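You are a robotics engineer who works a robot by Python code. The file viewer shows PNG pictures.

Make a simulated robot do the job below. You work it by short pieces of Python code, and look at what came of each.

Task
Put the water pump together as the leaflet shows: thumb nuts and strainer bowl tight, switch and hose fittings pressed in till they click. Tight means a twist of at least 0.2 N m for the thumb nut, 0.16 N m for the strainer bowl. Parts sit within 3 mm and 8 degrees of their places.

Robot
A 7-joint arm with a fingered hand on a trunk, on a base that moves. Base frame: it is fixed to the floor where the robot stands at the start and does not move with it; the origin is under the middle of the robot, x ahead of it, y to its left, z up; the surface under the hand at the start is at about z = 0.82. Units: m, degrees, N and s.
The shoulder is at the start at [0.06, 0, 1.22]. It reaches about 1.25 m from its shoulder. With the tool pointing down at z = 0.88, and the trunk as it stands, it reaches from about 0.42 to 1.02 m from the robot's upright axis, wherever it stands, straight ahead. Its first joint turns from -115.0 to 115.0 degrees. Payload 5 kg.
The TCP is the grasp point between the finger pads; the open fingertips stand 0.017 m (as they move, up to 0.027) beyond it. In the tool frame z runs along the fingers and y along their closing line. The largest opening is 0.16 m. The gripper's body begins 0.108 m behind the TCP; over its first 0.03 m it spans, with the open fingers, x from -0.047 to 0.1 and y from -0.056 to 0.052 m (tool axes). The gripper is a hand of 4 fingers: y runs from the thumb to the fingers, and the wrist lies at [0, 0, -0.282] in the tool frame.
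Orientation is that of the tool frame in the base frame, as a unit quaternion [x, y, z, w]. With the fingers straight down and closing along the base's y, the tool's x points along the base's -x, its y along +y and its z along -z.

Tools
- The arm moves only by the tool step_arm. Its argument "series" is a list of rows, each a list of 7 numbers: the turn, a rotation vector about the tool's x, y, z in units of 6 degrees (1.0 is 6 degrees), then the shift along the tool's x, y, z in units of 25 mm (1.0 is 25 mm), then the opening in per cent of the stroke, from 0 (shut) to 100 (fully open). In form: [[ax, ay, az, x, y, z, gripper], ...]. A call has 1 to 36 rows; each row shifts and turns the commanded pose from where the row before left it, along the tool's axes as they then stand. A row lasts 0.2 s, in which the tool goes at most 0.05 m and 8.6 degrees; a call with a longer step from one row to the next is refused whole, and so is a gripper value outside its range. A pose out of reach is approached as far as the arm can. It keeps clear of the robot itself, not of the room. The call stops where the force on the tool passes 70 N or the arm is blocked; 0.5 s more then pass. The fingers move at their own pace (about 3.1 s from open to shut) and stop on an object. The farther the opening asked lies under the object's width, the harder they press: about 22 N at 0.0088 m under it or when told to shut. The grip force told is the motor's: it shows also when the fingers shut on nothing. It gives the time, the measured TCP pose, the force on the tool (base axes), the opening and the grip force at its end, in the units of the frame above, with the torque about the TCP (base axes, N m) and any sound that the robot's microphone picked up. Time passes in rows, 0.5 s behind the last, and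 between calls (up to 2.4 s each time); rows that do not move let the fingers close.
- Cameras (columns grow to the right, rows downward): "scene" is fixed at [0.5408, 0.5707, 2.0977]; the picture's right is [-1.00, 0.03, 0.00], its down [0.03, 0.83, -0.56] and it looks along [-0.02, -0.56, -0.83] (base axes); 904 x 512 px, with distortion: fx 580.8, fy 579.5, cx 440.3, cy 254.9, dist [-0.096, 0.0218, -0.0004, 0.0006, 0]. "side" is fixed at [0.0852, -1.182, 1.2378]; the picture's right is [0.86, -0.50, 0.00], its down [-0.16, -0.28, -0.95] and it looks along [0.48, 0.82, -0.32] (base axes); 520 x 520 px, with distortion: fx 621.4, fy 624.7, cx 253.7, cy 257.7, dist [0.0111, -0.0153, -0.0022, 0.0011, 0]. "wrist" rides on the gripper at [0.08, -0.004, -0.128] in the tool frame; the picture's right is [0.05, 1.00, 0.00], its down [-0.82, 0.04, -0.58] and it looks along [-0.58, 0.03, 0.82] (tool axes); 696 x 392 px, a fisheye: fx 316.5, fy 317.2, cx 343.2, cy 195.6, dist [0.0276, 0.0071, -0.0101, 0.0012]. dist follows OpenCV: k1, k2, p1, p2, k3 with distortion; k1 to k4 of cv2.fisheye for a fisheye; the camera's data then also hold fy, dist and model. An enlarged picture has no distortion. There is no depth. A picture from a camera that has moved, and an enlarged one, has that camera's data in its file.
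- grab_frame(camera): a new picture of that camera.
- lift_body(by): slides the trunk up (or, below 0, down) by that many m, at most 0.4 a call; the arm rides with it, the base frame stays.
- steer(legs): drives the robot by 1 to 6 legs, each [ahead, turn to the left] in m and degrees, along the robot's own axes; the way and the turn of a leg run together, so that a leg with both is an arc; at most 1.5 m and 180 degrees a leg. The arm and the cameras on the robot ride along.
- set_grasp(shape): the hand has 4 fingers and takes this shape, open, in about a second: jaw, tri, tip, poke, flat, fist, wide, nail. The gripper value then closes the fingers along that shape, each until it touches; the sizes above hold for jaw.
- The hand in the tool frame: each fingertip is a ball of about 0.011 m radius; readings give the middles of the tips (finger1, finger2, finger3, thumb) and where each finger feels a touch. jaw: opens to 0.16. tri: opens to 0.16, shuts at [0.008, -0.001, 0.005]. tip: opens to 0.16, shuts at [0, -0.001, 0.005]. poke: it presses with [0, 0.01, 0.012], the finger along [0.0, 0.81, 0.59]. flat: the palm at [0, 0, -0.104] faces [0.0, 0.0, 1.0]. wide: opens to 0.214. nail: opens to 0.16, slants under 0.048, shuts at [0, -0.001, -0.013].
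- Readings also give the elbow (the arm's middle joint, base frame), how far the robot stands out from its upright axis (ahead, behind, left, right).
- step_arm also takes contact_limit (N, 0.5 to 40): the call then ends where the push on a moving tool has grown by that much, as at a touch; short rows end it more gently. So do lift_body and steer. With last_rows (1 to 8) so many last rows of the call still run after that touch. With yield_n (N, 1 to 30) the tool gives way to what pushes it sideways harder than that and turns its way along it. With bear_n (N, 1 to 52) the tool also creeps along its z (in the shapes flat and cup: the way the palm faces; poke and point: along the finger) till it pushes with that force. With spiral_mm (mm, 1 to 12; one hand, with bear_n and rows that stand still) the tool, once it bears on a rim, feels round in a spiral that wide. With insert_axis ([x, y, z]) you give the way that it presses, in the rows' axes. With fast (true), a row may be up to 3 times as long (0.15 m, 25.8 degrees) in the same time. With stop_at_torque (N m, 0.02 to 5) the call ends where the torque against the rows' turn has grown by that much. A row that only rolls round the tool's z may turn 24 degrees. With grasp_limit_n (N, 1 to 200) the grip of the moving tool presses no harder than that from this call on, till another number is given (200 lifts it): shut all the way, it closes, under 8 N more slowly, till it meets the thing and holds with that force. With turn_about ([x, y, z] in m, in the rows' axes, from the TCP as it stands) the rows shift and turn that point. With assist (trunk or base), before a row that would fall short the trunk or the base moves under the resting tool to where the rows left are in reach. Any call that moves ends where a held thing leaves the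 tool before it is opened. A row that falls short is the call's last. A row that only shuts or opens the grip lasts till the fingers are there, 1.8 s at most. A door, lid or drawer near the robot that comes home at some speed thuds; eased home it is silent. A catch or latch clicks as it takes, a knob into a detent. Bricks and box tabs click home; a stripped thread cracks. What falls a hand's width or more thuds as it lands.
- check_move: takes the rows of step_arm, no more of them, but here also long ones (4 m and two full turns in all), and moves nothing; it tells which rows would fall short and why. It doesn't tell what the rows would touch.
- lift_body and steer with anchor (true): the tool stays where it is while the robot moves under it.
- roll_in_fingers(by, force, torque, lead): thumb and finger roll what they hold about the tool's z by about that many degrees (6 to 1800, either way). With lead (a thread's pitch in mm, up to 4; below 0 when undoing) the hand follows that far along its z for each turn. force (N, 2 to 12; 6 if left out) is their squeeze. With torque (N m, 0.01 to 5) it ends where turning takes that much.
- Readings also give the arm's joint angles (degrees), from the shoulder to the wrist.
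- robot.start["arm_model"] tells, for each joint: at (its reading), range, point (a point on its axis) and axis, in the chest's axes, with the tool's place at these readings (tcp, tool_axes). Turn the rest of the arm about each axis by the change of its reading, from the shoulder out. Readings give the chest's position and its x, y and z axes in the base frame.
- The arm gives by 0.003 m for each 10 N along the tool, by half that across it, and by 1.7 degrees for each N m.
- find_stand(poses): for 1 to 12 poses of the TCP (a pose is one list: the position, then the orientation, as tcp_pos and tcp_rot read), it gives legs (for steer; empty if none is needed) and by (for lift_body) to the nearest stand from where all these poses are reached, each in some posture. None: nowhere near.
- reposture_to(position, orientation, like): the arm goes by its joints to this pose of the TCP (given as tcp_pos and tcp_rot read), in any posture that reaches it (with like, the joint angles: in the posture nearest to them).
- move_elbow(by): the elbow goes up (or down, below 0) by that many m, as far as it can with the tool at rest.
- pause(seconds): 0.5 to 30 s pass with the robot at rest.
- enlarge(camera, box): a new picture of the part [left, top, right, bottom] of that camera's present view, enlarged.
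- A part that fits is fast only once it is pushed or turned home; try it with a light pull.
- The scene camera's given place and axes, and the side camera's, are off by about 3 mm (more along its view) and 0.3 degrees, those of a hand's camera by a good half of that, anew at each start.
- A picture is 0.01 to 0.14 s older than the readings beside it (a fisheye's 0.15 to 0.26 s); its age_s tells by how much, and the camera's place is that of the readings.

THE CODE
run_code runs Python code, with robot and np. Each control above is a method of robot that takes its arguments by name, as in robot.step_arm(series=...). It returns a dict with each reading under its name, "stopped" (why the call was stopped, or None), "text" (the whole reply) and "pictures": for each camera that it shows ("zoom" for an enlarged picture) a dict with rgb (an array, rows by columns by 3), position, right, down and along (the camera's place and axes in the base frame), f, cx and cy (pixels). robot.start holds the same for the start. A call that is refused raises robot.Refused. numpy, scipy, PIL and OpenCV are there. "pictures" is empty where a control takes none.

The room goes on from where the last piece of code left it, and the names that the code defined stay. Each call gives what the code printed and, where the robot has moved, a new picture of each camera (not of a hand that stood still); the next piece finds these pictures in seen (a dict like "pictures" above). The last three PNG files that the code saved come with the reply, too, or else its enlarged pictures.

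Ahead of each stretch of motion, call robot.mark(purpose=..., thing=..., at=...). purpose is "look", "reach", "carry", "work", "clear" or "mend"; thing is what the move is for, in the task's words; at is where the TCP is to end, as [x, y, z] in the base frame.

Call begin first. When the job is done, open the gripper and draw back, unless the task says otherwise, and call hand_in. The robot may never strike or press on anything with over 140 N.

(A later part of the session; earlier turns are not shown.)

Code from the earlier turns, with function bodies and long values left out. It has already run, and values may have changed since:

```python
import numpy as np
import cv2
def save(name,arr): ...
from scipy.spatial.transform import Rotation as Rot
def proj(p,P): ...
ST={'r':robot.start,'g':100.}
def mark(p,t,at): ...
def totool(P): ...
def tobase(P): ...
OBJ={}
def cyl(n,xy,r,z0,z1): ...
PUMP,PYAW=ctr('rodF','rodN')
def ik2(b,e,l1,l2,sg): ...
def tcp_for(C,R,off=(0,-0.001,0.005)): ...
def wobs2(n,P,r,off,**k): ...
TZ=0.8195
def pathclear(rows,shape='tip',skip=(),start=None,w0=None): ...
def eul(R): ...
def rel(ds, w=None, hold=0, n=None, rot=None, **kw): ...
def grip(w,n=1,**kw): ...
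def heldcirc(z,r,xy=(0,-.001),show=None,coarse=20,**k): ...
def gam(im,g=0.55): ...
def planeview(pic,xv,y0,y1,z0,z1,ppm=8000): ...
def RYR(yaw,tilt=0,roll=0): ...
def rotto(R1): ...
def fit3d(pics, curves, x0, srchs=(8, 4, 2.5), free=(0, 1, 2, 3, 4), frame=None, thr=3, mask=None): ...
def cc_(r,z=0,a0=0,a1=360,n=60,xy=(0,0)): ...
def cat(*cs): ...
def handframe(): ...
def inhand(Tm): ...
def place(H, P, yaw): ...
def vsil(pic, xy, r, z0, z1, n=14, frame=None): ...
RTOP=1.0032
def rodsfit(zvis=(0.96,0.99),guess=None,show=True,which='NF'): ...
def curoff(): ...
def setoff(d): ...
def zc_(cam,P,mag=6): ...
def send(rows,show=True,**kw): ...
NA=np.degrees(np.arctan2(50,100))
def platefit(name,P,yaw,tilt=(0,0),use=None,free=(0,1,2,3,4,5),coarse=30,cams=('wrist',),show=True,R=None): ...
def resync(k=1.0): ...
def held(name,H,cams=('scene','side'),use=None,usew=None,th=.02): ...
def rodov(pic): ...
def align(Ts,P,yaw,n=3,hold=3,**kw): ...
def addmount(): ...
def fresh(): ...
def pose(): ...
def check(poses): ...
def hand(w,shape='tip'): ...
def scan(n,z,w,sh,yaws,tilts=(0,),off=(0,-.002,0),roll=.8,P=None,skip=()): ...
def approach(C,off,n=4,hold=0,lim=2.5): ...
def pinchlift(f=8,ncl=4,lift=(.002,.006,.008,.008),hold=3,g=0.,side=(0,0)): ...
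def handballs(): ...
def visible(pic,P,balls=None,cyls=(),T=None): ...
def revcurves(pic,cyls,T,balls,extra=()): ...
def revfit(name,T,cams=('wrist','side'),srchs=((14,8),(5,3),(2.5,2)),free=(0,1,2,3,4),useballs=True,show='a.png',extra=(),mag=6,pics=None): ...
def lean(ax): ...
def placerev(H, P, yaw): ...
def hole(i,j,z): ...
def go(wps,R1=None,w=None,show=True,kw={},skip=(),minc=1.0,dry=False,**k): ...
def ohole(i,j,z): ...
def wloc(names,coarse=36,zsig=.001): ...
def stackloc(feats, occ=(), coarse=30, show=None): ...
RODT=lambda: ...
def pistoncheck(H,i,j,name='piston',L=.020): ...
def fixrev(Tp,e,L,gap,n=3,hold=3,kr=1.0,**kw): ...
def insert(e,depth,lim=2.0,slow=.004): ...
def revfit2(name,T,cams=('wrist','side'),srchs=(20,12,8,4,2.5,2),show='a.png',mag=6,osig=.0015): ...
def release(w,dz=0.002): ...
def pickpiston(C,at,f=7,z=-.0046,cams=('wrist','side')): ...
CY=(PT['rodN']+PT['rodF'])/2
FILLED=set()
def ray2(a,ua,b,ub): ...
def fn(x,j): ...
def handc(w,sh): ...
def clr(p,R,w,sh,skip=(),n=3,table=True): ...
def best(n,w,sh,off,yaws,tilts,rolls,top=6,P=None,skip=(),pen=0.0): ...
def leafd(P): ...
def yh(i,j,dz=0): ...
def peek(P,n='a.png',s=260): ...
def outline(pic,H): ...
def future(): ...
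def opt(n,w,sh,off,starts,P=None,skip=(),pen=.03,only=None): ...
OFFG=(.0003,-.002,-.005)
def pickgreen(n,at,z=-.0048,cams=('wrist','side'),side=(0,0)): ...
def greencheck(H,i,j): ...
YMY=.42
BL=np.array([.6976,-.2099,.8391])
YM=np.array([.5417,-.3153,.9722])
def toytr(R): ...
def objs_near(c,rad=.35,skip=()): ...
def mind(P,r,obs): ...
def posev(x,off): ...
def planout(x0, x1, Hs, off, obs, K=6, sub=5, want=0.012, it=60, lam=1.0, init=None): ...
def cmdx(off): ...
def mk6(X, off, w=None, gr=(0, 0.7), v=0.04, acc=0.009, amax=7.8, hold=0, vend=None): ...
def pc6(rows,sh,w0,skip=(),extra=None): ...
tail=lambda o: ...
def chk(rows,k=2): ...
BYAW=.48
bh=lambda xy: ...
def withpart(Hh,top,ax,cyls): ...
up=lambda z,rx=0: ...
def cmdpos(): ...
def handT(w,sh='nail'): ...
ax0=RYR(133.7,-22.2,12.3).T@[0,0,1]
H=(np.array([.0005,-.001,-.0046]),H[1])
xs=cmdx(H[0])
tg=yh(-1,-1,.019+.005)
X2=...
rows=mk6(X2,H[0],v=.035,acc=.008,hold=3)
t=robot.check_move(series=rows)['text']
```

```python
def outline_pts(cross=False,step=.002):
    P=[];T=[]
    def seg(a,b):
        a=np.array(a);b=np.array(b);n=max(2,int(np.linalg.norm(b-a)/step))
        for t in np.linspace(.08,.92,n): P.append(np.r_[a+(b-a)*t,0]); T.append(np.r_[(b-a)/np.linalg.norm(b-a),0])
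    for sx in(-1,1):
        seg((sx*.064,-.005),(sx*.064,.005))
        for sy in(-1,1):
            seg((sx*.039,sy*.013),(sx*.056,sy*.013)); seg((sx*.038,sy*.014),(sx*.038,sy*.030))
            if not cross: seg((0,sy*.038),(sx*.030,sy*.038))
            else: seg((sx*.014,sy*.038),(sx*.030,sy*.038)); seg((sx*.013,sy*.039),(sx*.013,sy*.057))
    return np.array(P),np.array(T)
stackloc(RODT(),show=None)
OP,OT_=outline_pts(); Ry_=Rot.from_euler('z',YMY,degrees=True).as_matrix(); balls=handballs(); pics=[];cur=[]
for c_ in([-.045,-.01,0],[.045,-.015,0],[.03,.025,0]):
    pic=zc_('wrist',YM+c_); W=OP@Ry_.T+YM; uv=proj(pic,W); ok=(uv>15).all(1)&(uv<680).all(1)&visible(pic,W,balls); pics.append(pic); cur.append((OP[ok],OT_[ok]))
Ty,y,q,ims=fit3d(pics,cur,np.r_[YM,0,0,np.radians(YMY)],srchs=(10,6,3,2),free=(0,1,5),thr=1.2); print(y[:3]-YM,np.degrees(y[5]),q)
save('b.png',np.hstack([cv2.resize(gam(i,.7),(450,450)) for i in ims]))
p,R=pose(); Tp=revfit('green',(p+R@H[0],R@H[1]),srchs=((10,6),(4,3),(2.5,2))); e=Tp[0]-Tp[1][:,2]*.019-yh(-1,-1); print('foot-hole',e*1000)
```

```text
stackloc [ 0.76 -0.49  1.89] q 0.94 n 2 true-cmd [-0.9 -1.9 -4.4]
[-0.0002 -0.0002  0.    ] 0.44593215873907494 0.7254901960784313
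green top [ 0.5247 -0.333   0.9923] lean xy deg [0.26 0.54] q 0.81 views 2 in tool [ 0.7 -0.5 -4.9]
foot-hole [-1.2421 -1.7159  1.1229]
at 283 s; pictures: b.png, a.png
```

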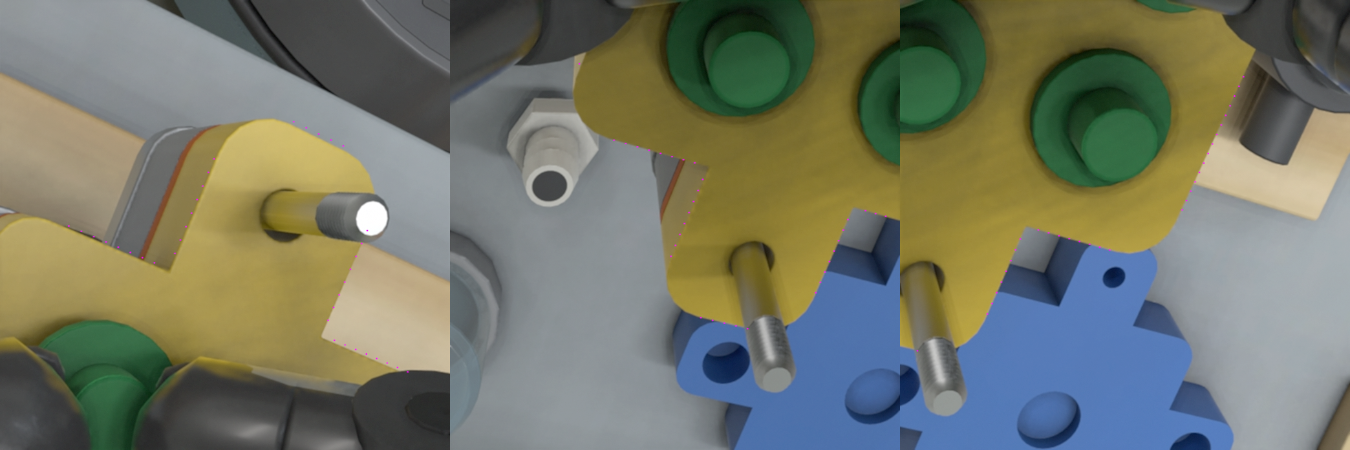

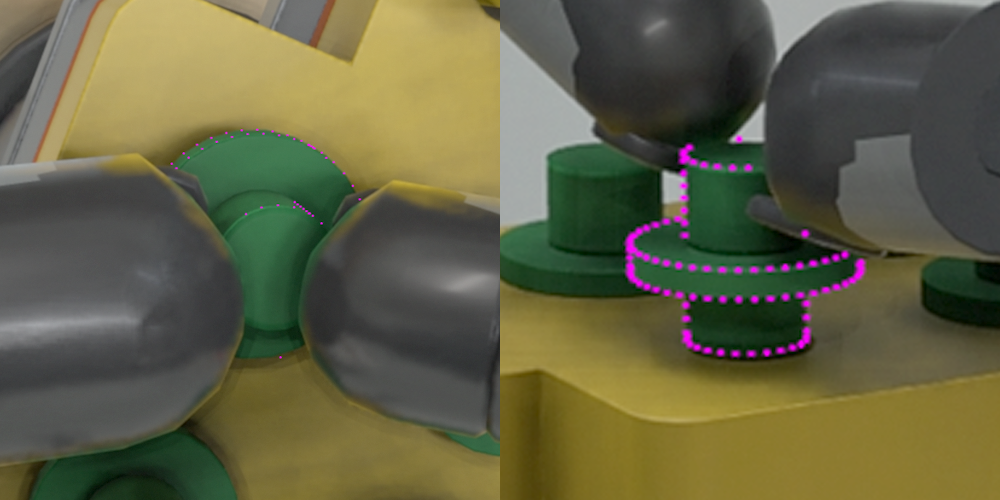

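```python
YM=np.array([.5415,-.3155,.9722]); YMY=.44
def lastcheck():
    stackloc(RODT(),show=None); p,R=pose(); Tp=revfit('green',(p+R@H[0],R@H[1]),srchs=((10,6),(4,3),(2.5,2))); e=Tp[0]-Tp[1][:,2]*.019-yh(-1,-1); print('foot-hole',e*1000); return Tp,e
r=rel([([.0007,.0010,0],2)],hold=3)
Tp,e=lastcheck()
```

```text
t 284.3 p [ 0.5232 -0.3324  0.9891] ypr [25.41 20.93 12.56] F [-0.3, -0.6, 0.3] T [-0.02, -0.02, -0.02] w 0.004 ff 7.0 stop None
    mean force: [-0.01, -0.04, -0.02]
    fingertips: [[0.0296, 0.0991, 0.0033], [-0.0002, 0.0128, -0.0105], [-0.0293, 0.0943, 0.004], [0.0004, -0.0145, -0.0141]]
    touch: [-, [-0.0006, 0.006, -0.0024], -, [-0.0025, -0.007, -0.0024]]
    joint angles: [54.2, 44.0, 32.0, 101.9, -31.8, 67.9, -118.6]
    joints allow a turn about the tool's z of: [360.0, -80.0]
    meas-cmd mm [-1.4 -3.3 -2.9] cmd ypr [24.94 21.88 13.05]
stackloc [ 0.96 -1.82  1.7 ] q 0.91 n 2 true-cmd [-2.4 -1.5 -4.6]
green top [ 0.5239 -0.3315  0.9922] lean xy deg [0.29 0.42] q 0.86 views 2 in tool [ 0.8 -0.5 -5.1]
foot-hole [-1.867  -0.0533  1.0457]
at 284 s; pictures: scene, wrist, side, a.png
```

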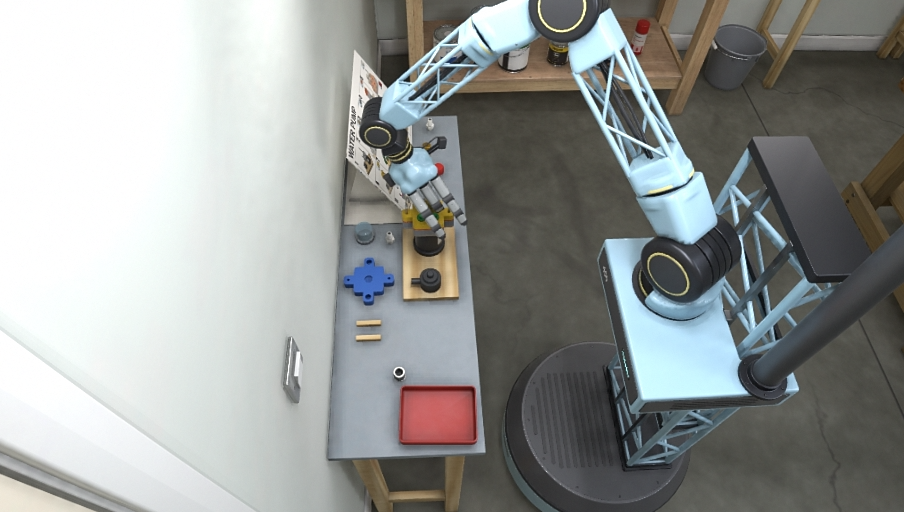

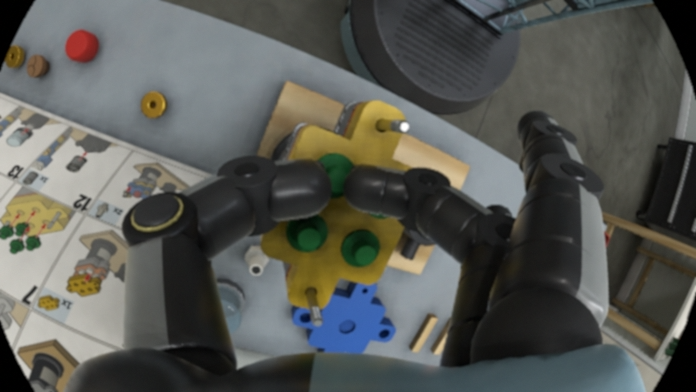

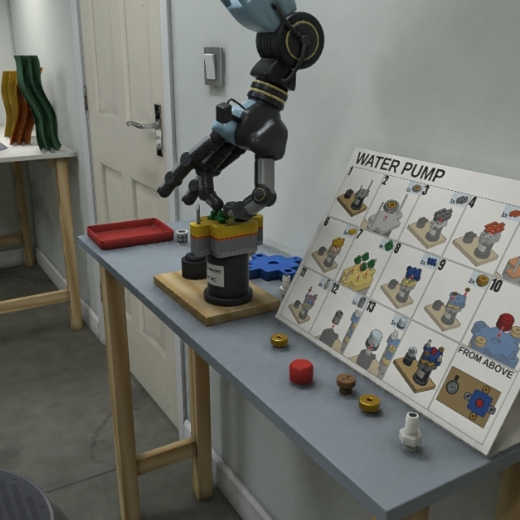

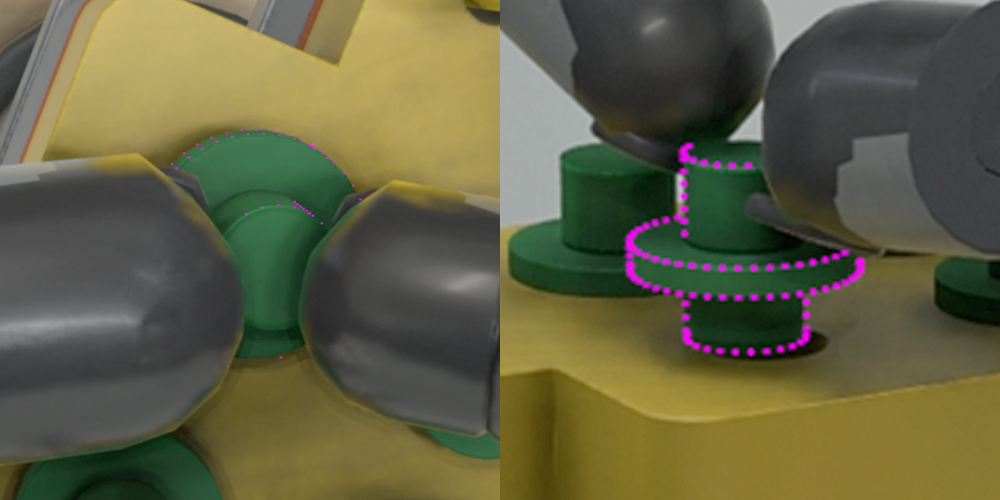

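```python
r=rel([([.0015,0,-.0002],2)],hold=3)
Tp,e=lastcheck()
```

```text
t 285.4 p [ 0.5237 -0.33    0.9894] ypr [25.47 21.11 12.64] F [-0.3, -0.8, -0.7] T [-0.02, 0.0, -0.03] w 0.004 ff 7.4 stop None
    mean force: [0.05, -0.37, 0.22]
    fingertips: [[0.0296, 0.0991, 0.0033], [-0.0002, 0.0128, -0.0105], [-0.0293, 0.0943, 0.004], [0.0004, -0.0145, -0.0141]]
    touch: [-, [-0.0009, 0.0061, -0.0025], -, [-0.0022, -0.0067, -0.0019]]
    joint angles: [54.0, 44.2, 32.0, 101.6, -31.8, 68.0, -118.5]
    joints allow a turn about the tool's z of: [360.0, -80.0]
    meas-cmd mm [-2.4 -0.9 -2.5] cmd ypr [24.94 21.88 13.05]
stackloc [-0.98 -0.11  2.06] q 0.94 n 2 true-cmd [-1.5 -0.8 -4.5]
green top [ 0.5263 -0.3307  0.9916] lean xy deg [0.61 0.52] q 0.84 views 2 in tool [ 0.5 -0.5 -4.6]
foot-hole [0.513  0.7145 0.4392]
at 285 s; pictures: scene, wrist, side, a.png
```

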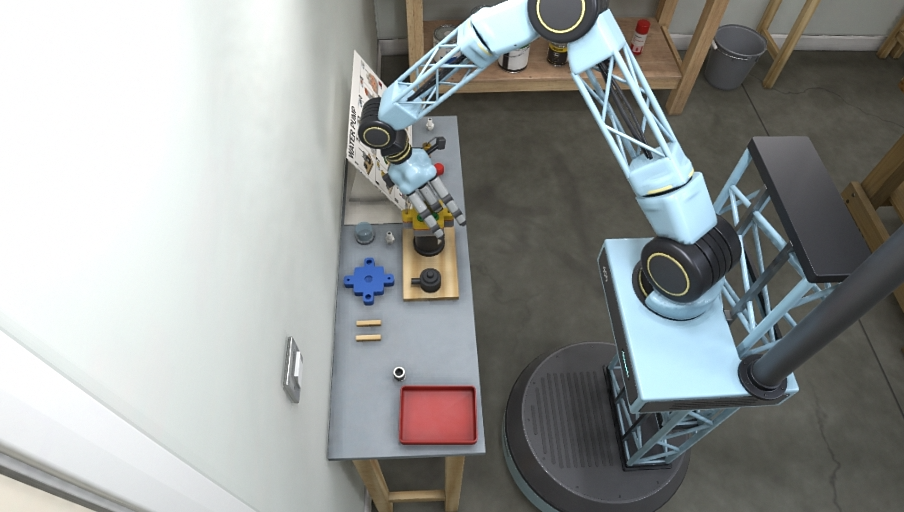

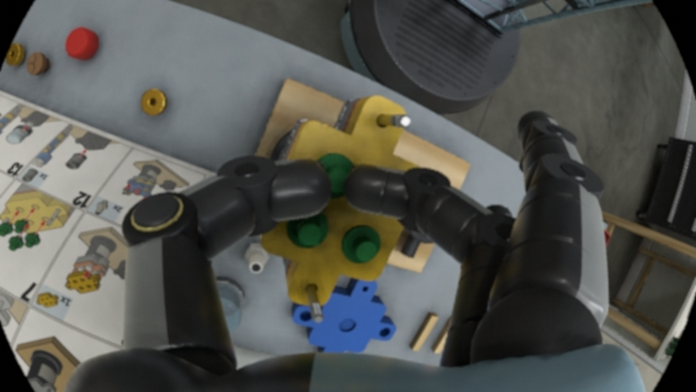

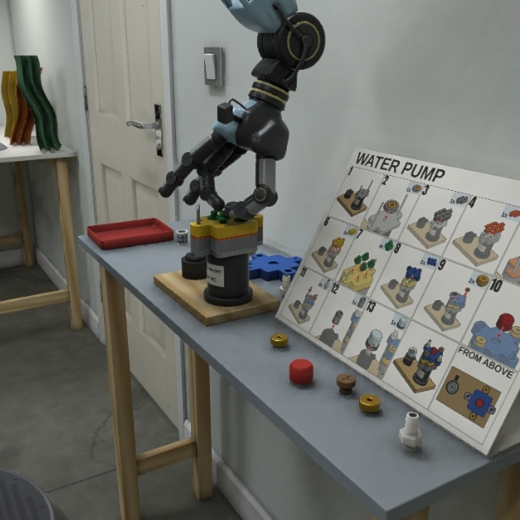

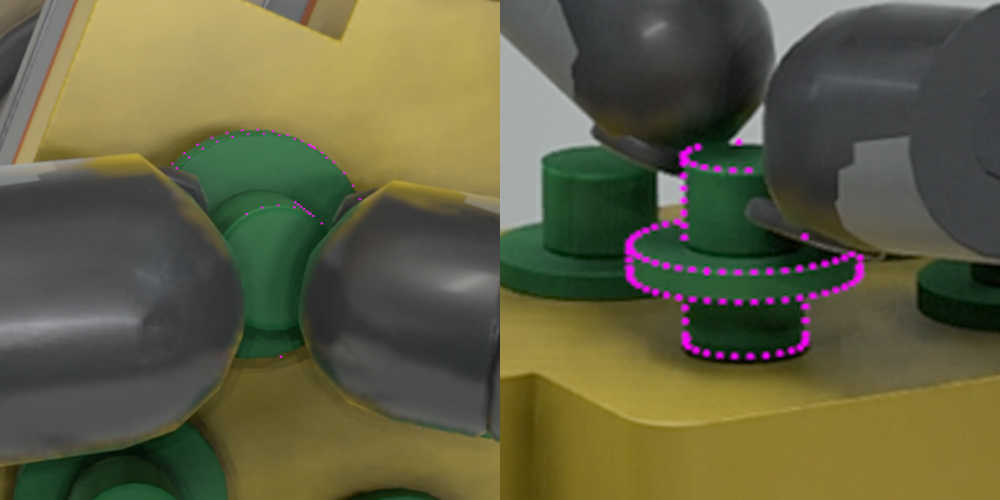

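```python
r=rel([([-.0003,-.0004,0],2),([0,0,-.0025],3),([0,0,-.0045],3)],contact_limit=2,hold=2)
Tp,e=lastcheck()
```

```text
t 286.9 p [ 0.5239 -0.3317  0.9884] ypr [25.3  21.02 12.53] F [0.1, 0.6, 1.1] T [0.02, 0.03, -0.03] w 0.0039 ff 7.2 stop stopped in row 5: the force on the tool changed by as much as was asked; the commanded pose now lies on the row's line, as far along as the tool got
    fingertips: [[0.0296, 0.0991, 0.0033], [-0.0002, 0.0128, -0.0105], [-0.0293, 0.0943, 0.004], [0.0004, -0.0145, -0.0141]]
    touch: [-, [-0.0006, 0.0058, -0.0029], -, [-0.0024, -0.0064, -0.0021]]
    joint angles: [54.0, 44.3, 32.0, 101.6, -31.8, 67.9, -118.6]
    joints allow a turn about the tool's z of: [360.0, -80.0]
    stopped in row 5: the force on the tool changed by as much as was asked; the commanded pose now lies on the row's line, as far along as the tool got
    meas-cmd mm [-1.9 -2.2  0. ] cmd ypr [24.94 21.88 13.05]
stackloc [-0.05 -0.56  1.96] q 0.95 n 2 true-cmd [-1.9 -1.6 -2. ]
green top [ 0.5256 -0.3319  0.991 ] lean xy deg [0.57 0.82] q 0.88 views 2 in tool [ 0.6 -0.4 -4.9]
foot-hole [-0.218  -0.5563 -0.1547]
at 287 s; pictures: scene, wrist, side, a.png
```

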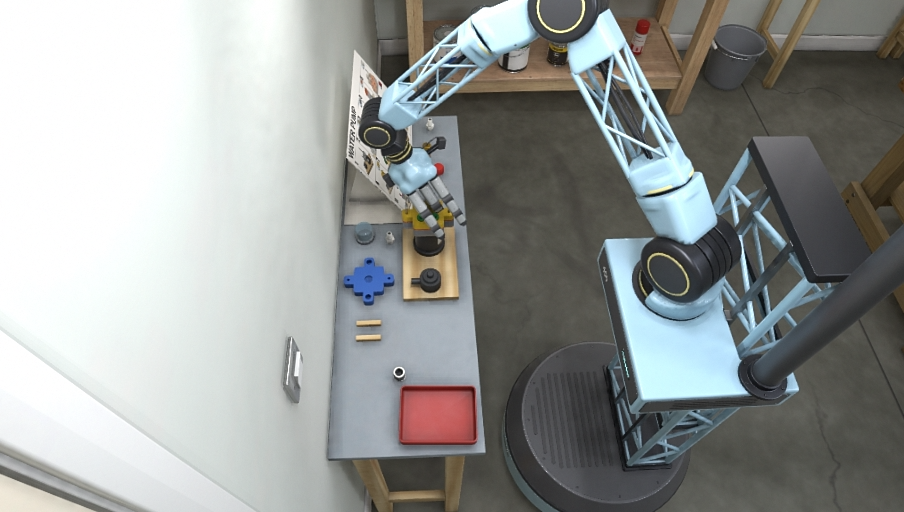

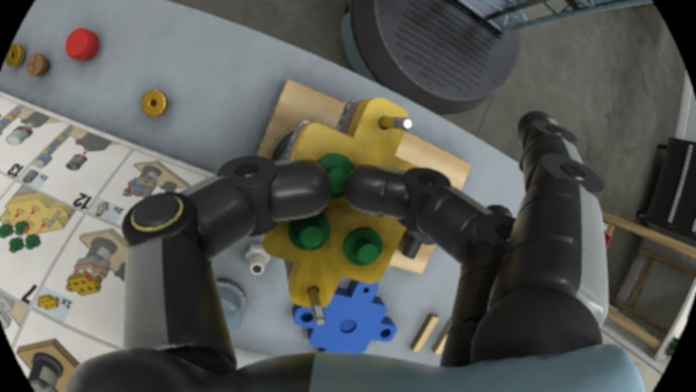

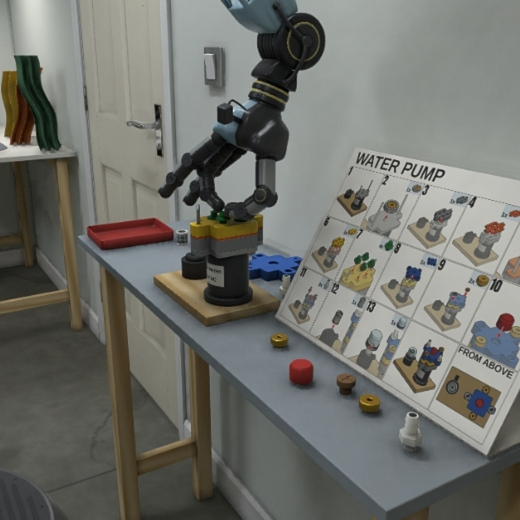

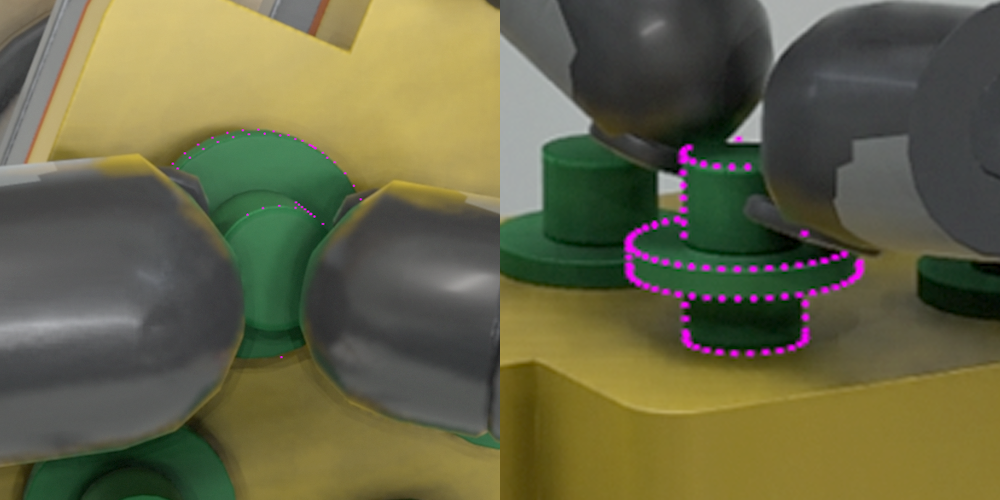

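```python
r=rel([([.0002,.0005,-.0001],2),([0,0,-.002],3),([0,0,-.0046],3)],contact_limit=2,hold=2)
peek(yh(-1,-1,.006))
```

```text
t 289.1 p [ 0.5235 -0.3317  0.9828] ypr [25.39 21.04 12.6 ] F [-0.1, 0.3, 0.9] T [0.01, 0.01, 0.0] w 0.0039 ff 7.1 stop None
    mean force: [-0.46, 0.1, -0.23]
    fingertips: [[0.0296, 0.0991, 0.0033], [-0.0002, 0.0128, -0.0105], [-0.0293, 0.0943, 0.004], [0.0004, -0.0145, -0.0141]]
    touch: [-, [-0.0009, 0.0053, -0.0024], -, [-0.0034, -0.0081, -0.0019]]
    joint angles: [53.8, 44.7, 31.7, 101.7, -32.0, 67.5, -118.4]
    joints allow a turn about the tool's z of: [360.0, -80.0]
    meas-cmd mm [-2.6 -2.8  1.1] cmd ypr [24.94 21.88 13.05]
at 289 s; pictures: scene, wrist, side, a.png
```

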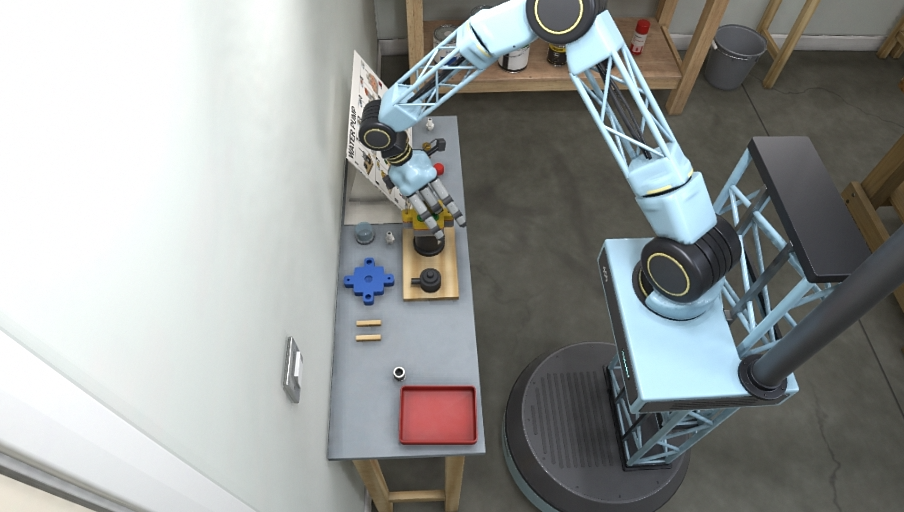

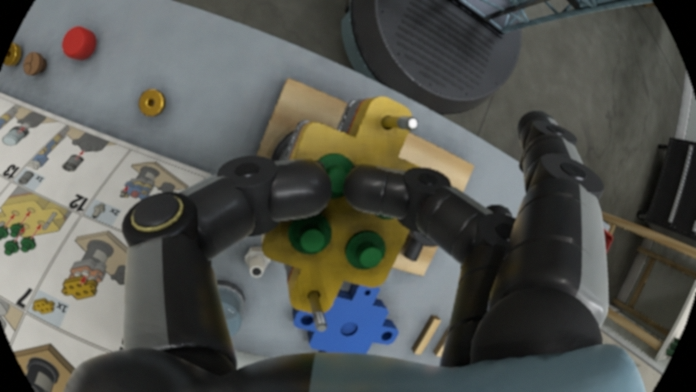

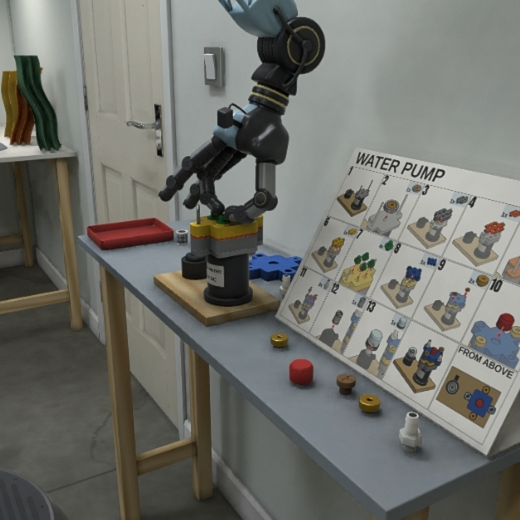

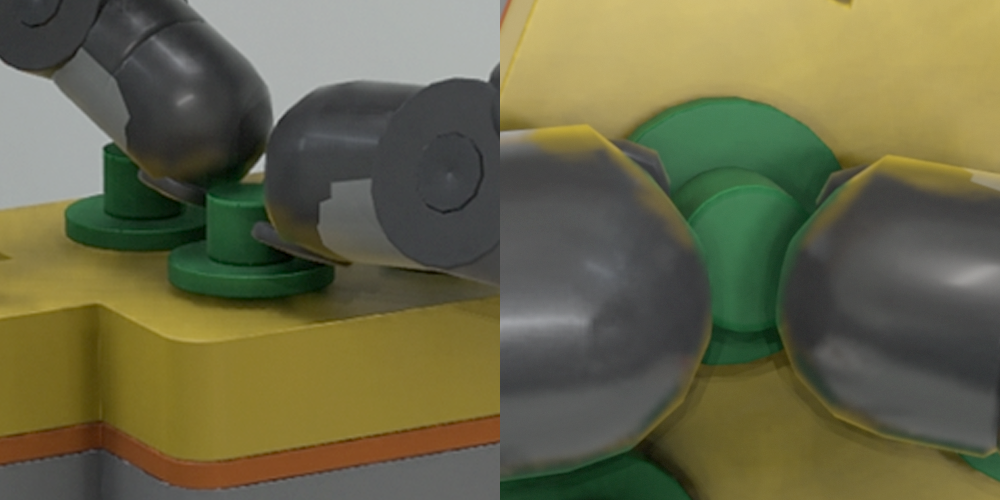

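```python
FILLED.add((-1,-1)); cyl('vmm',yh(-1,-1),.006,.972,.9841); cyl('vmm',yh(-1,-1),.0115,.972,.9751)
EB=(BYAW+NA,5,1); Rb=RYR(*EB); OFFN=(0,0,.005); CB=np.array([BL[0],BL[1],TZ+.0148]); pb=tcp_for(CB,Rb,OFFN)
print(clr(pb,Rb,.104,'nail',skip=['blue'],n=5),clr(pb,Rb,.09,'nail+',skip=['blue'],n=5))
mark('clear','green valve',ST['cmd'][0]+[0,0,.05])
r=release(.011,dz=.0004)
xs=cmdx(OFFN)
X2=np.array([xs,xs+[0,0,.045,0,2,-1],[.60,-.26,1.045,24,-6,6],[.685,-.213,.97,27,4,1.5],np.r_[CB+[0,0,.035],EB]])
rows=mk6(X2,OFFN,w=.104,gr=(.2,.8),v=.035,acc=.008,hold=3); c=pc6(rows,'nail',.011,skip=['vmm']); print(len(rows),c)
if c[0][0]>2:
    mark('reach','blue cover',pb); r=send(rows); Tb=platefit('blue',BL,BYAW,free=(0,1,2,5))
```

```text
[(1.7, 'table'), (14.5, 'bar2'), (20.1, 'yellow'), (22.1, 'orange'), (23.1, 'grey')] [(1.8, 'table'), (4.5, 'bar2'), (11.9, 'base'), (20.1, 'yellow'), (22.1, 'orange')]
t 290.6 p [ 0.5234 -0.3311  0.9817] ypr [25.24 20.92 12.47] F [-0.2, 0.5, -0.1] T [0.01, 0.04, 0.0] w 0.0108 ff 0.2 stop None
    fingertips: [[0.0298, 0.1233, -0.0133], [-0.0001, 0.0156, -0.011], [-0.0302, 0.1219, -0.0136], [-0.0004, -0.0173, -0.0143]]
    joint angles: [53.9, 44.7, 31.7, 101.8, -32.1, 67.4, -118.4]
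    joints allow a turn about the tool's z of: [360.0, -80.0]
    meas-cmd mm [-2.6 -2.1  0.4] cmd ypr [24.94 21.88 13.05]
18 [(7.5, 'vm1', 0), (7.9, 'v1m', 0), (8.1, 'yellow', 0), (21.2, 'blue', 14), (21.8, 'v11', 0), (22.0, 'rodN', 0)]
t 294.3 p [ 0.6957 -0.2095  0.8758] ypr [27.16 -5.93  0.54] F [-0.4, -0.3, 0.0] T [0.01, 0.01, -0.02] w 0.0994 ff 0.1 stop None
    mean force: [0.14, 0.16, 0.31]
    fingertips: [[0.0294, 0.1216, -0.0134], [0.0004, 0.0618, 0.006], [-0.0299, 0.1244, -0.0153], [0.0003, -0.0639, 0.0051]]
    joint angles: [42.7, 50.4, 29.9, 104.9, -36.9, 30.5, -108.1]
    joints allow a turn about the tool's z of: [360.0, -80.0]
    meas-cmd mm [-1.6  0.7  1.5] cmd ypr [26.96 -5.    1.  ]
blue fit [ 0.6984 -0.2103  0.8395] [0.   0.   0.37] q 1.0 n 5
at 294 s; pictures: scene, wrist, side, a.png
```

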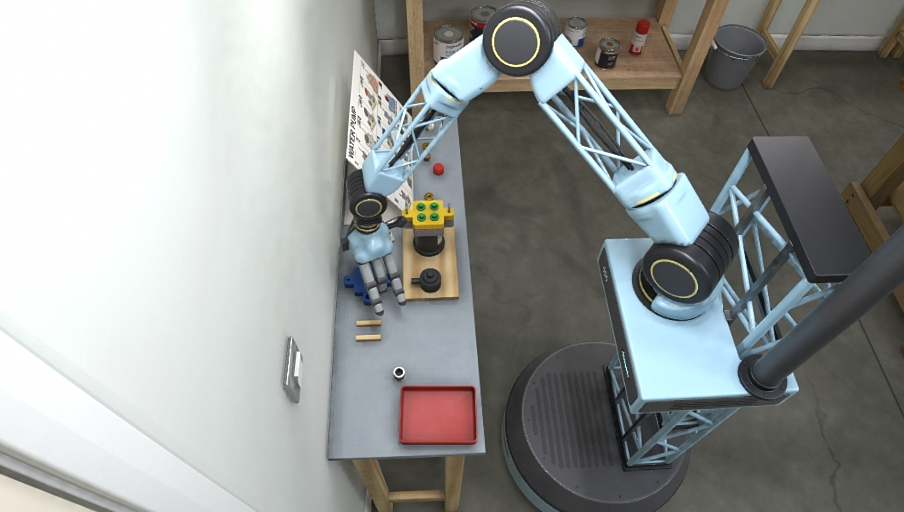

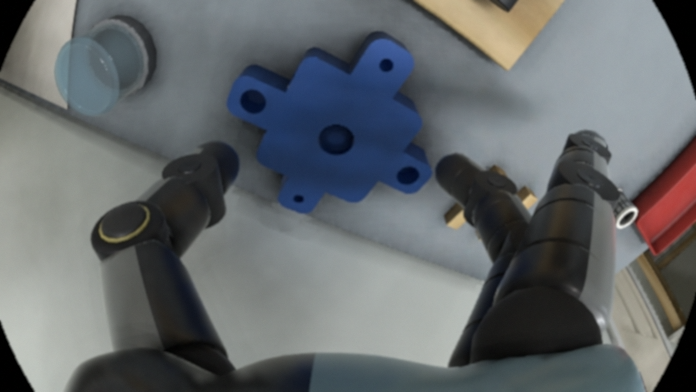

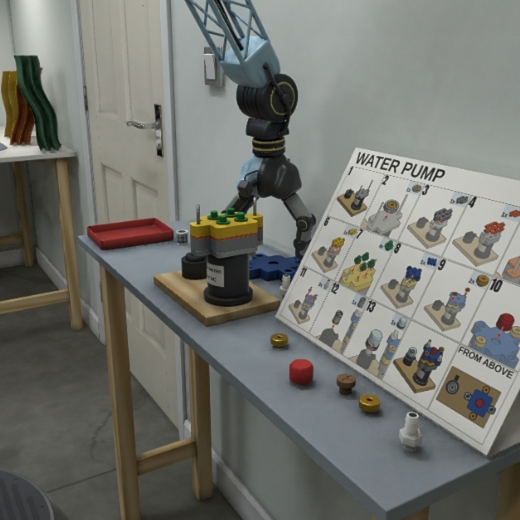

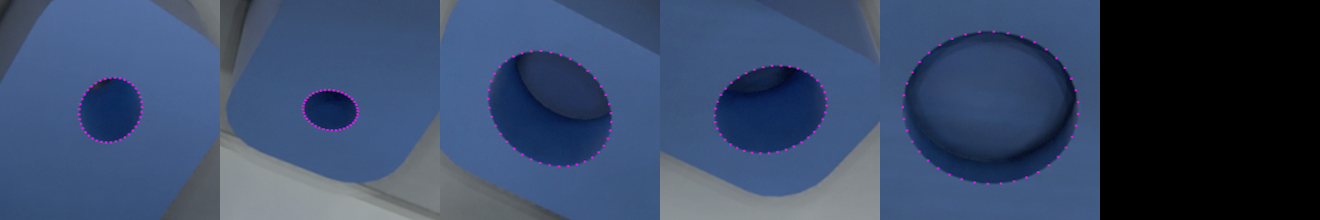

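```python
setoff(Tb[0]-BL); p,R=pose(); ST['cmd']=(ST['cmd'][0],R); print(cmdpos()-ST['cmd'][0], p-ST['cmd'][0]); ST['cmd']=(p,R)
Rb=RYR(BYAW+NA,5,.7); pb=tcp_for(CB,Rb,OFFN); d=pb-p; rv=np.degrees(Rot.from_matrix(Rb@R.T).as_rotvec()); print(d,rv)
r=rel([(np.r_[d[:2],d[2]*.4],3),([0,0,d[2]*.6],5)],w=.107,rot=rv,contact_limit=3,hold=3)
Tb=platefit('blue',BL,BYAW,free=(0,1,2,5)); print(inhand(Tb)[0],totool(Tb[0]-[0,0,.0048]))
```

```text
[-0.0014 -0.      0.002 ] [-0.0024  0.0011  0.0011]
[ 0.0024 -0.001  -0.0361] [-0.2769  0.9027 -0.1571]
t 296.7 p [ 0.6984 -0.2126  0.8421] ypr [27.18 -5.14  0.3 ] F [-0.8, 0.3, 0.2] T [-0.03, -0.01, 0.01] w 0.1047 ff 0.0 stop None
    mean force: [-0.1, 0.09, -0.12]
    fingertips: [[0.0294, 0.1216, -0.0134], [0.0004, 0.0638, 0.0056], [-0.0299, 0.1244, -0.0153], [0.0, -0.0663, 0.0042]]
    joint angles: [40.7, 53.6, 27.4, 103.3, -38.4, 28.9, -107.0]
    joints allow a turn about the tool's z of: [360.0, -80.0]
    meas-cmd mm [ 1.2 -2.4  2.8] cmd ypr [26.98 -5.    0.7 ]
  skip wrist (0, -0.052) 0.49
  skip wrist (0, 0) 0.47
blue fit [ 0.6983 -0.2104  0.8412] [0.   0.   0.36] q 1.0 n 3
[-0.0008  0.002   0.001 ] [-0.0003  0.002   0.0057]
at 297 s; pictures: scene, wrist, side, a.png
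```

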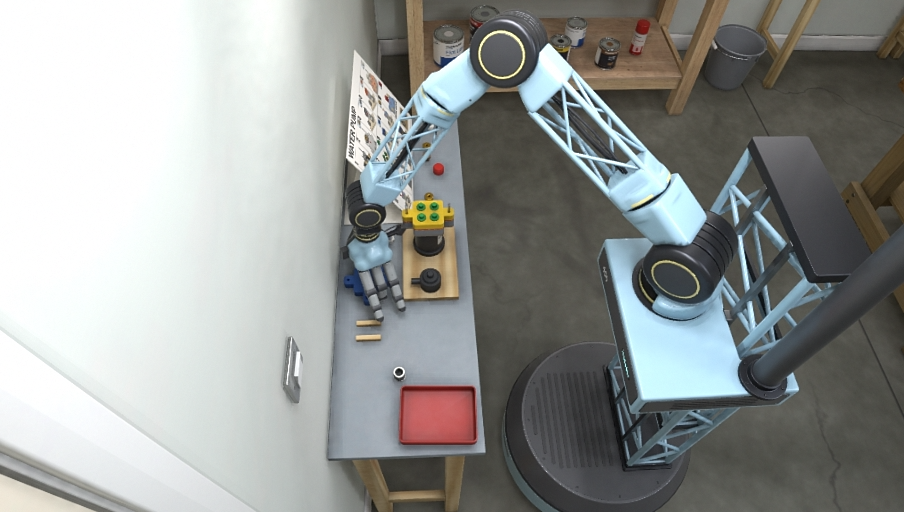

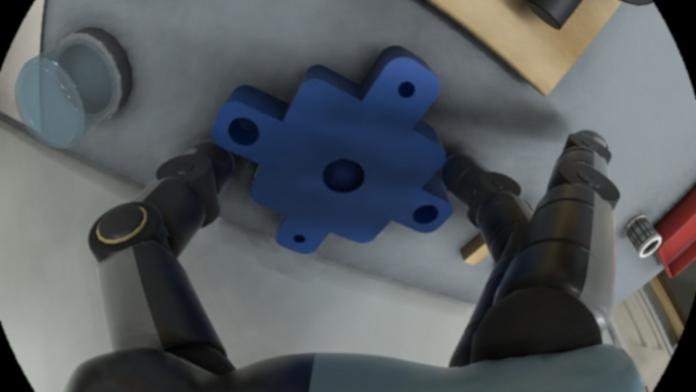

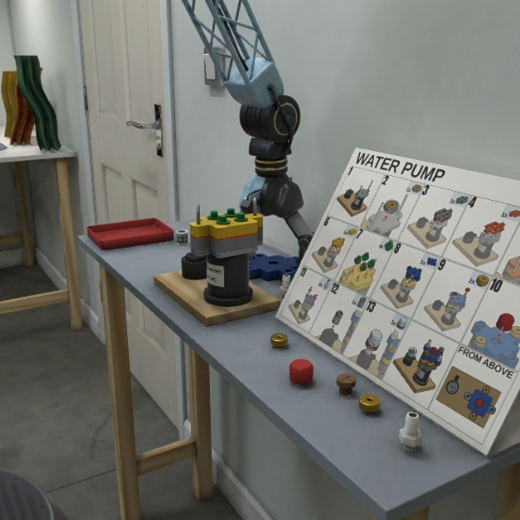

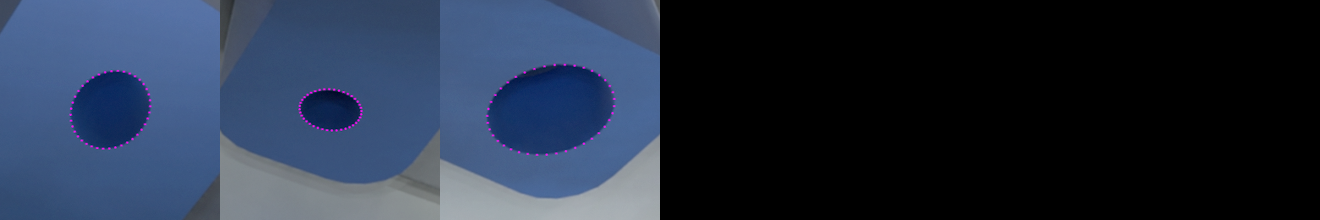

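```python
mark('carry','blue cover',[CY[0],CY[1],.994])
R=ST['cmd'][1]; g=.074/.0016
up=lambda z,g: [0,0,0]+[float(v) for v in R.T@np.array([0,0,z])/.025]+[g]
rows=[[0,0,0,0,.002/.025,.0006/.025,.098/.0016]]+[up(-.00003,g)]*5+[up(z,g) for z in (.002,.005,.008,.010)]+[up(0,g)]*3
r=send(rows,grasp_limit_n=18)
p,R=pose(); Tb=platefit('blue',p+R@[-.0004,-.003,.0005],BYAW); Hb=inhand(Tb); print(Hb[0])
```

```text
t 300.5 p [ 0.6965 -0.2077  0.8668] ypr [27.2  -4.67  0.6 ] F [0.2, -0.2, 0.0] T [0.03, -0.01, 0.01] w 0.0945 ff 17.5 stop None
    mean force: [-0.25, -0.21, -1.13]
    fingertips: [[0.0296, 0.0955, 0.0036], [0.0002, 0.0496, 0.0061], [-0.0299, 0.0939, 0.0048], [0.0002, -0.0533, 0.0043]]
    touch: [-, [0.001, 0.043, 0.0065], -, [-0.0009, -0.0463, 0.0042]]
    joint angles: [41.3, 51.4, 29.0, 103.8, -37.1, 31.3, -107.5]
    joints allow a turn about the tool's z of: [360.0, -80.0]
    meas-cmd mm [0.2 0.6 3.2] cmd ypr [26.98 -5.    0.7 ]
  skip wrist (0, 0) 0.54
blue fit [ 0.6965 -0.2091  0.8676] [-0.23 -1.05  1.33] q 1.0 n 4
[ 0.0006 -0.0012 -0.0009]
at 301 s; pictures: scene, wrist, side, a.png
```

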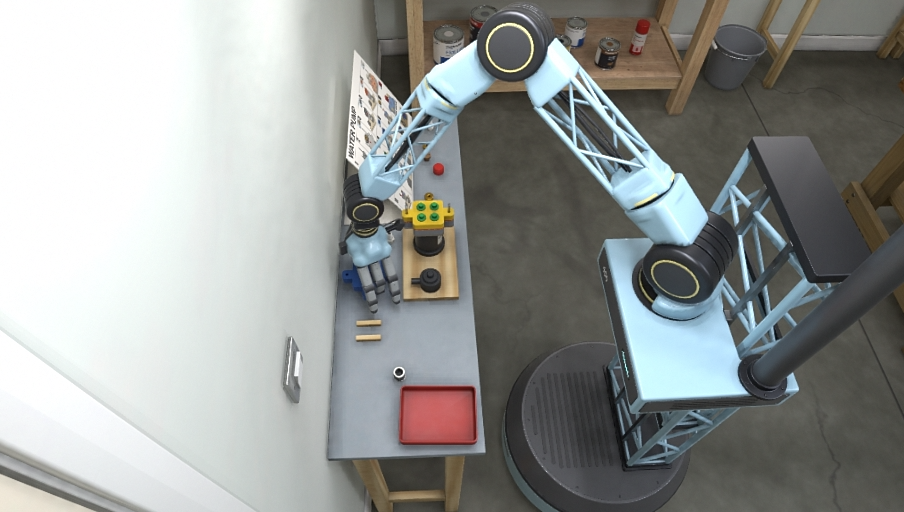

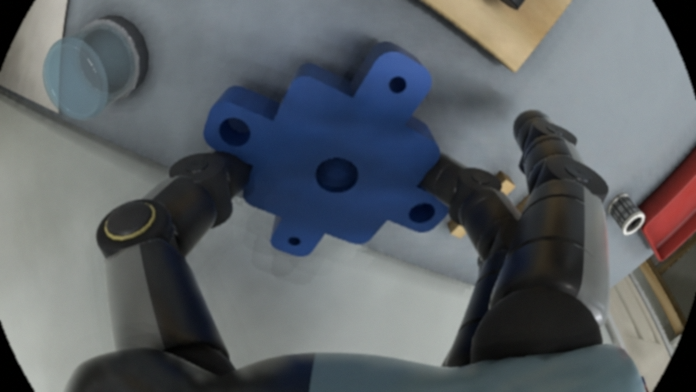

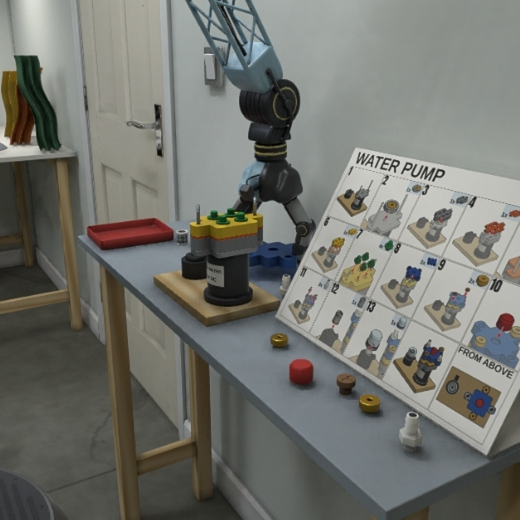

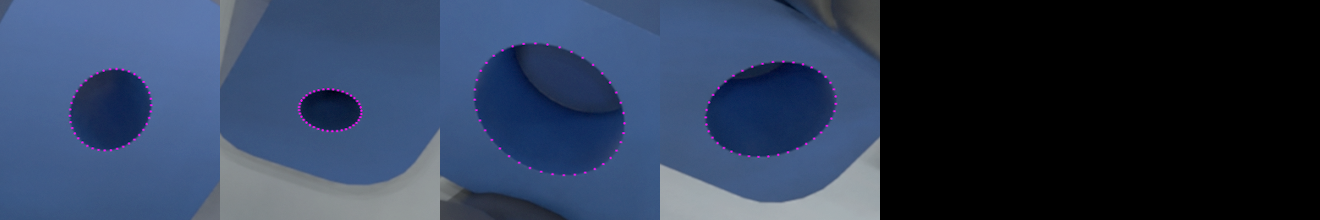

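```python
OBJ['blue']=[]
pt,Rt=place(Hb,[CY[0],CY[1],RTOP+.020+.006],PYAW); print(pt,eul(Rt))
p0=ST['cmd'][0]
r=go([[.69,-.208,1.058],pt+[0,0,.028],pt],Rt,rad=.04,hold=3,rr=(.1,.8),v=.035)
Ts,e=held('blue',Hb,th=.020)
```

```text
[ 0.5415 -0.3146  1.0284] [26.17 -3.82  1.27]
rows 18 target [ 0.5415 -0.3146  1.0284] clear [(22.9, 'base', 0), (25.5, 'yellow', 0), (26.0, 'bar2', 0), (28.5, 'wall', 0)]
t 304.2 p [ 0.5424 -0.316   1.0308] ypr [26.38 -3.52  1.29] F [0.1, -1.1, -0.8] T [0.01, 0.0, 0.01] w 0.0945 ff 18.5 stop None
    mean force: [0.33, 0.01, -1.49]
    fingertips: [[0.0293, 0.0953, 0.0054], [0.0002, 0.0496, 0.0061], [-0.0299, 0.0939, 0.0048], [0.0002, -0.0533, 0.0043]]
    touch: [-, [0.0013, 0.0436, 0.0061], -, [-0.0013, -0.0465, 0.003]]
    joint angles: [68.0, 32.4, 41.1, 116.3, -26.7, 40.4, -127.4]
    joints allow a turn about the tool's z of: [360.0, -80.0]
    meas-cmd mm [ 0.9 -1.4  2.4] cmd ypr [26.17 -3.82  1.27]
blue fit [ 0.5423 -0.3174  1.0315] [-0.08  0.22  0.68] q 1.0 n 5
  skip scene (-0.052, 0) 0.43
  skip scene (0, -0.052) 0.4
  skip scene (0, 0.052) 0.5
  skip scene (0, 0) 0.19
  skip side (0.052, 0) 0.29
blue fit [ 0.5429 -0.3166  1.03  ] [-0.08  0.22  0.73] q 0.99 n 5
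off [-0.6 -0.8  1.5] true-cmd [ 1.5 -0.6  0.9]
hole bottoms - rod tips mm [[ 1.39 -0.97  7.05]
 [ 1.38 -0.27  6.62]]
at 304 s; pictures: scene, wrist, side, a.png
```

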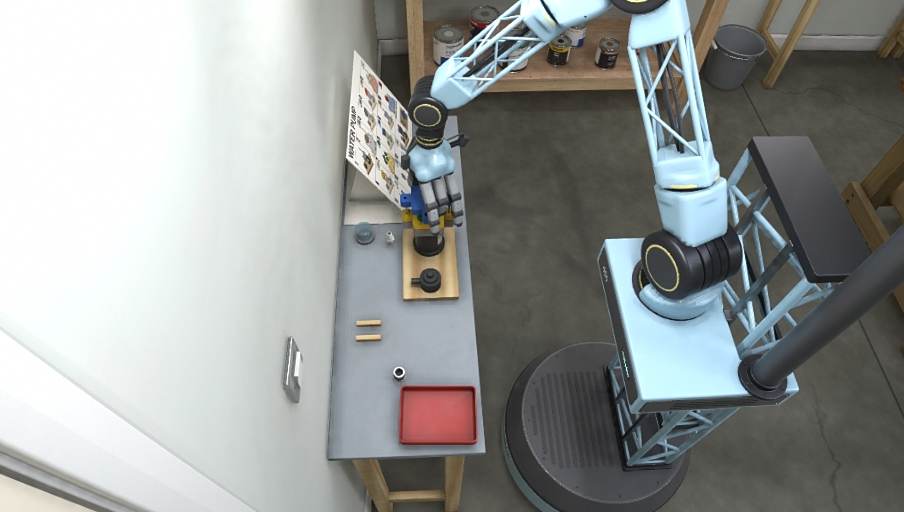

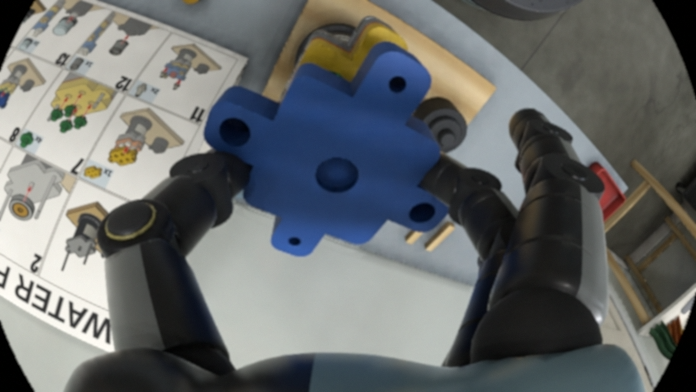

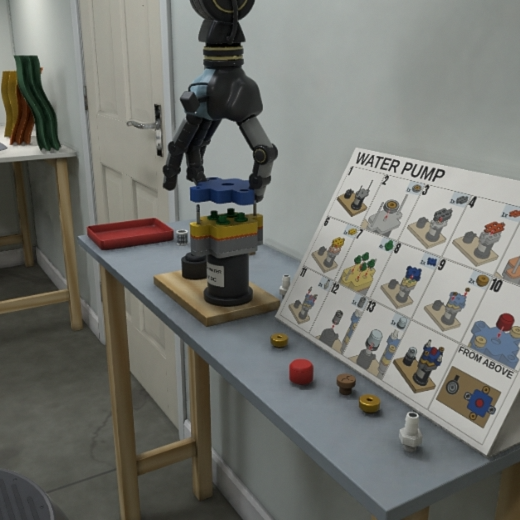

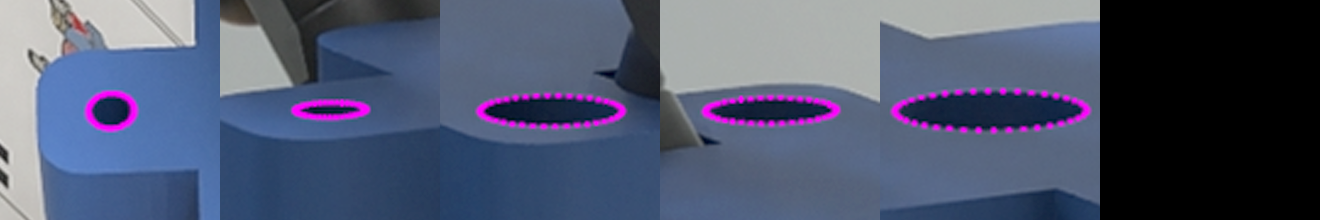

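```python
r=rel([([-.0011,.0004,-.0050],3)],rot=[0,0,-.35],hold=3)
Ts,e=held('blue',Hb,th=.020)
```

```text
t 305.5 p [ 0.5403 -0.316   1.0257] ypr [25.89 -3.53  1.34] F [-0.2, -0.2, -0.2] T [-0.02, 0.01, 0.0] w 0.0945 ff 17.9 stop None
    mean force: [0.15, -0.02, -1.11]
    fingertips: [[0.0293, 0.0953, 0.0054], [0.0002, 0.0496, 0.0061], [-0.0299, 0.0939, 0.0048], [0.0002, -0.0533, 0.0043]]
    touch: [-, [0.0007, 0.0446, 0.0068], -, [-0.0011, -0.0466, 0.0036]]
    joint angles: [67.7, 32.7, 40.7, 116.5, -26.9, 39.9, -126.9]
    joints allow a turn about the tool's z of: [360.0, -80.0]
    meas-cmd mm [-0.2 -1.8  2.3] cmd ypr [25.82 -3.82  1.27]
blue fit [ 0.5402 -0.3174  1.0264] [-0.03  0.22  0.19] q 1.0 n 5
  skip scene (-0.052, 0) 0.46
  skip scene (0, 0.052) 0.46
  skip scene (0, 0) 0.26
  skip side (0.052, 0) 0.31
blue fit [ 0.5417 -0.3177  1.0251] [-0.03  0.22  0.21] q 0.88 n 6
off [-1.6  0.3  1.3] true-cmd [ 1.4 -2.1  1. ]
hole bottoms - rod tips mm [[ 0.2  -1.55  2.19]
 [ 0.19 -1.79  1.75]]
at 306 s; pictures: scene, wrist, side, a.png
```

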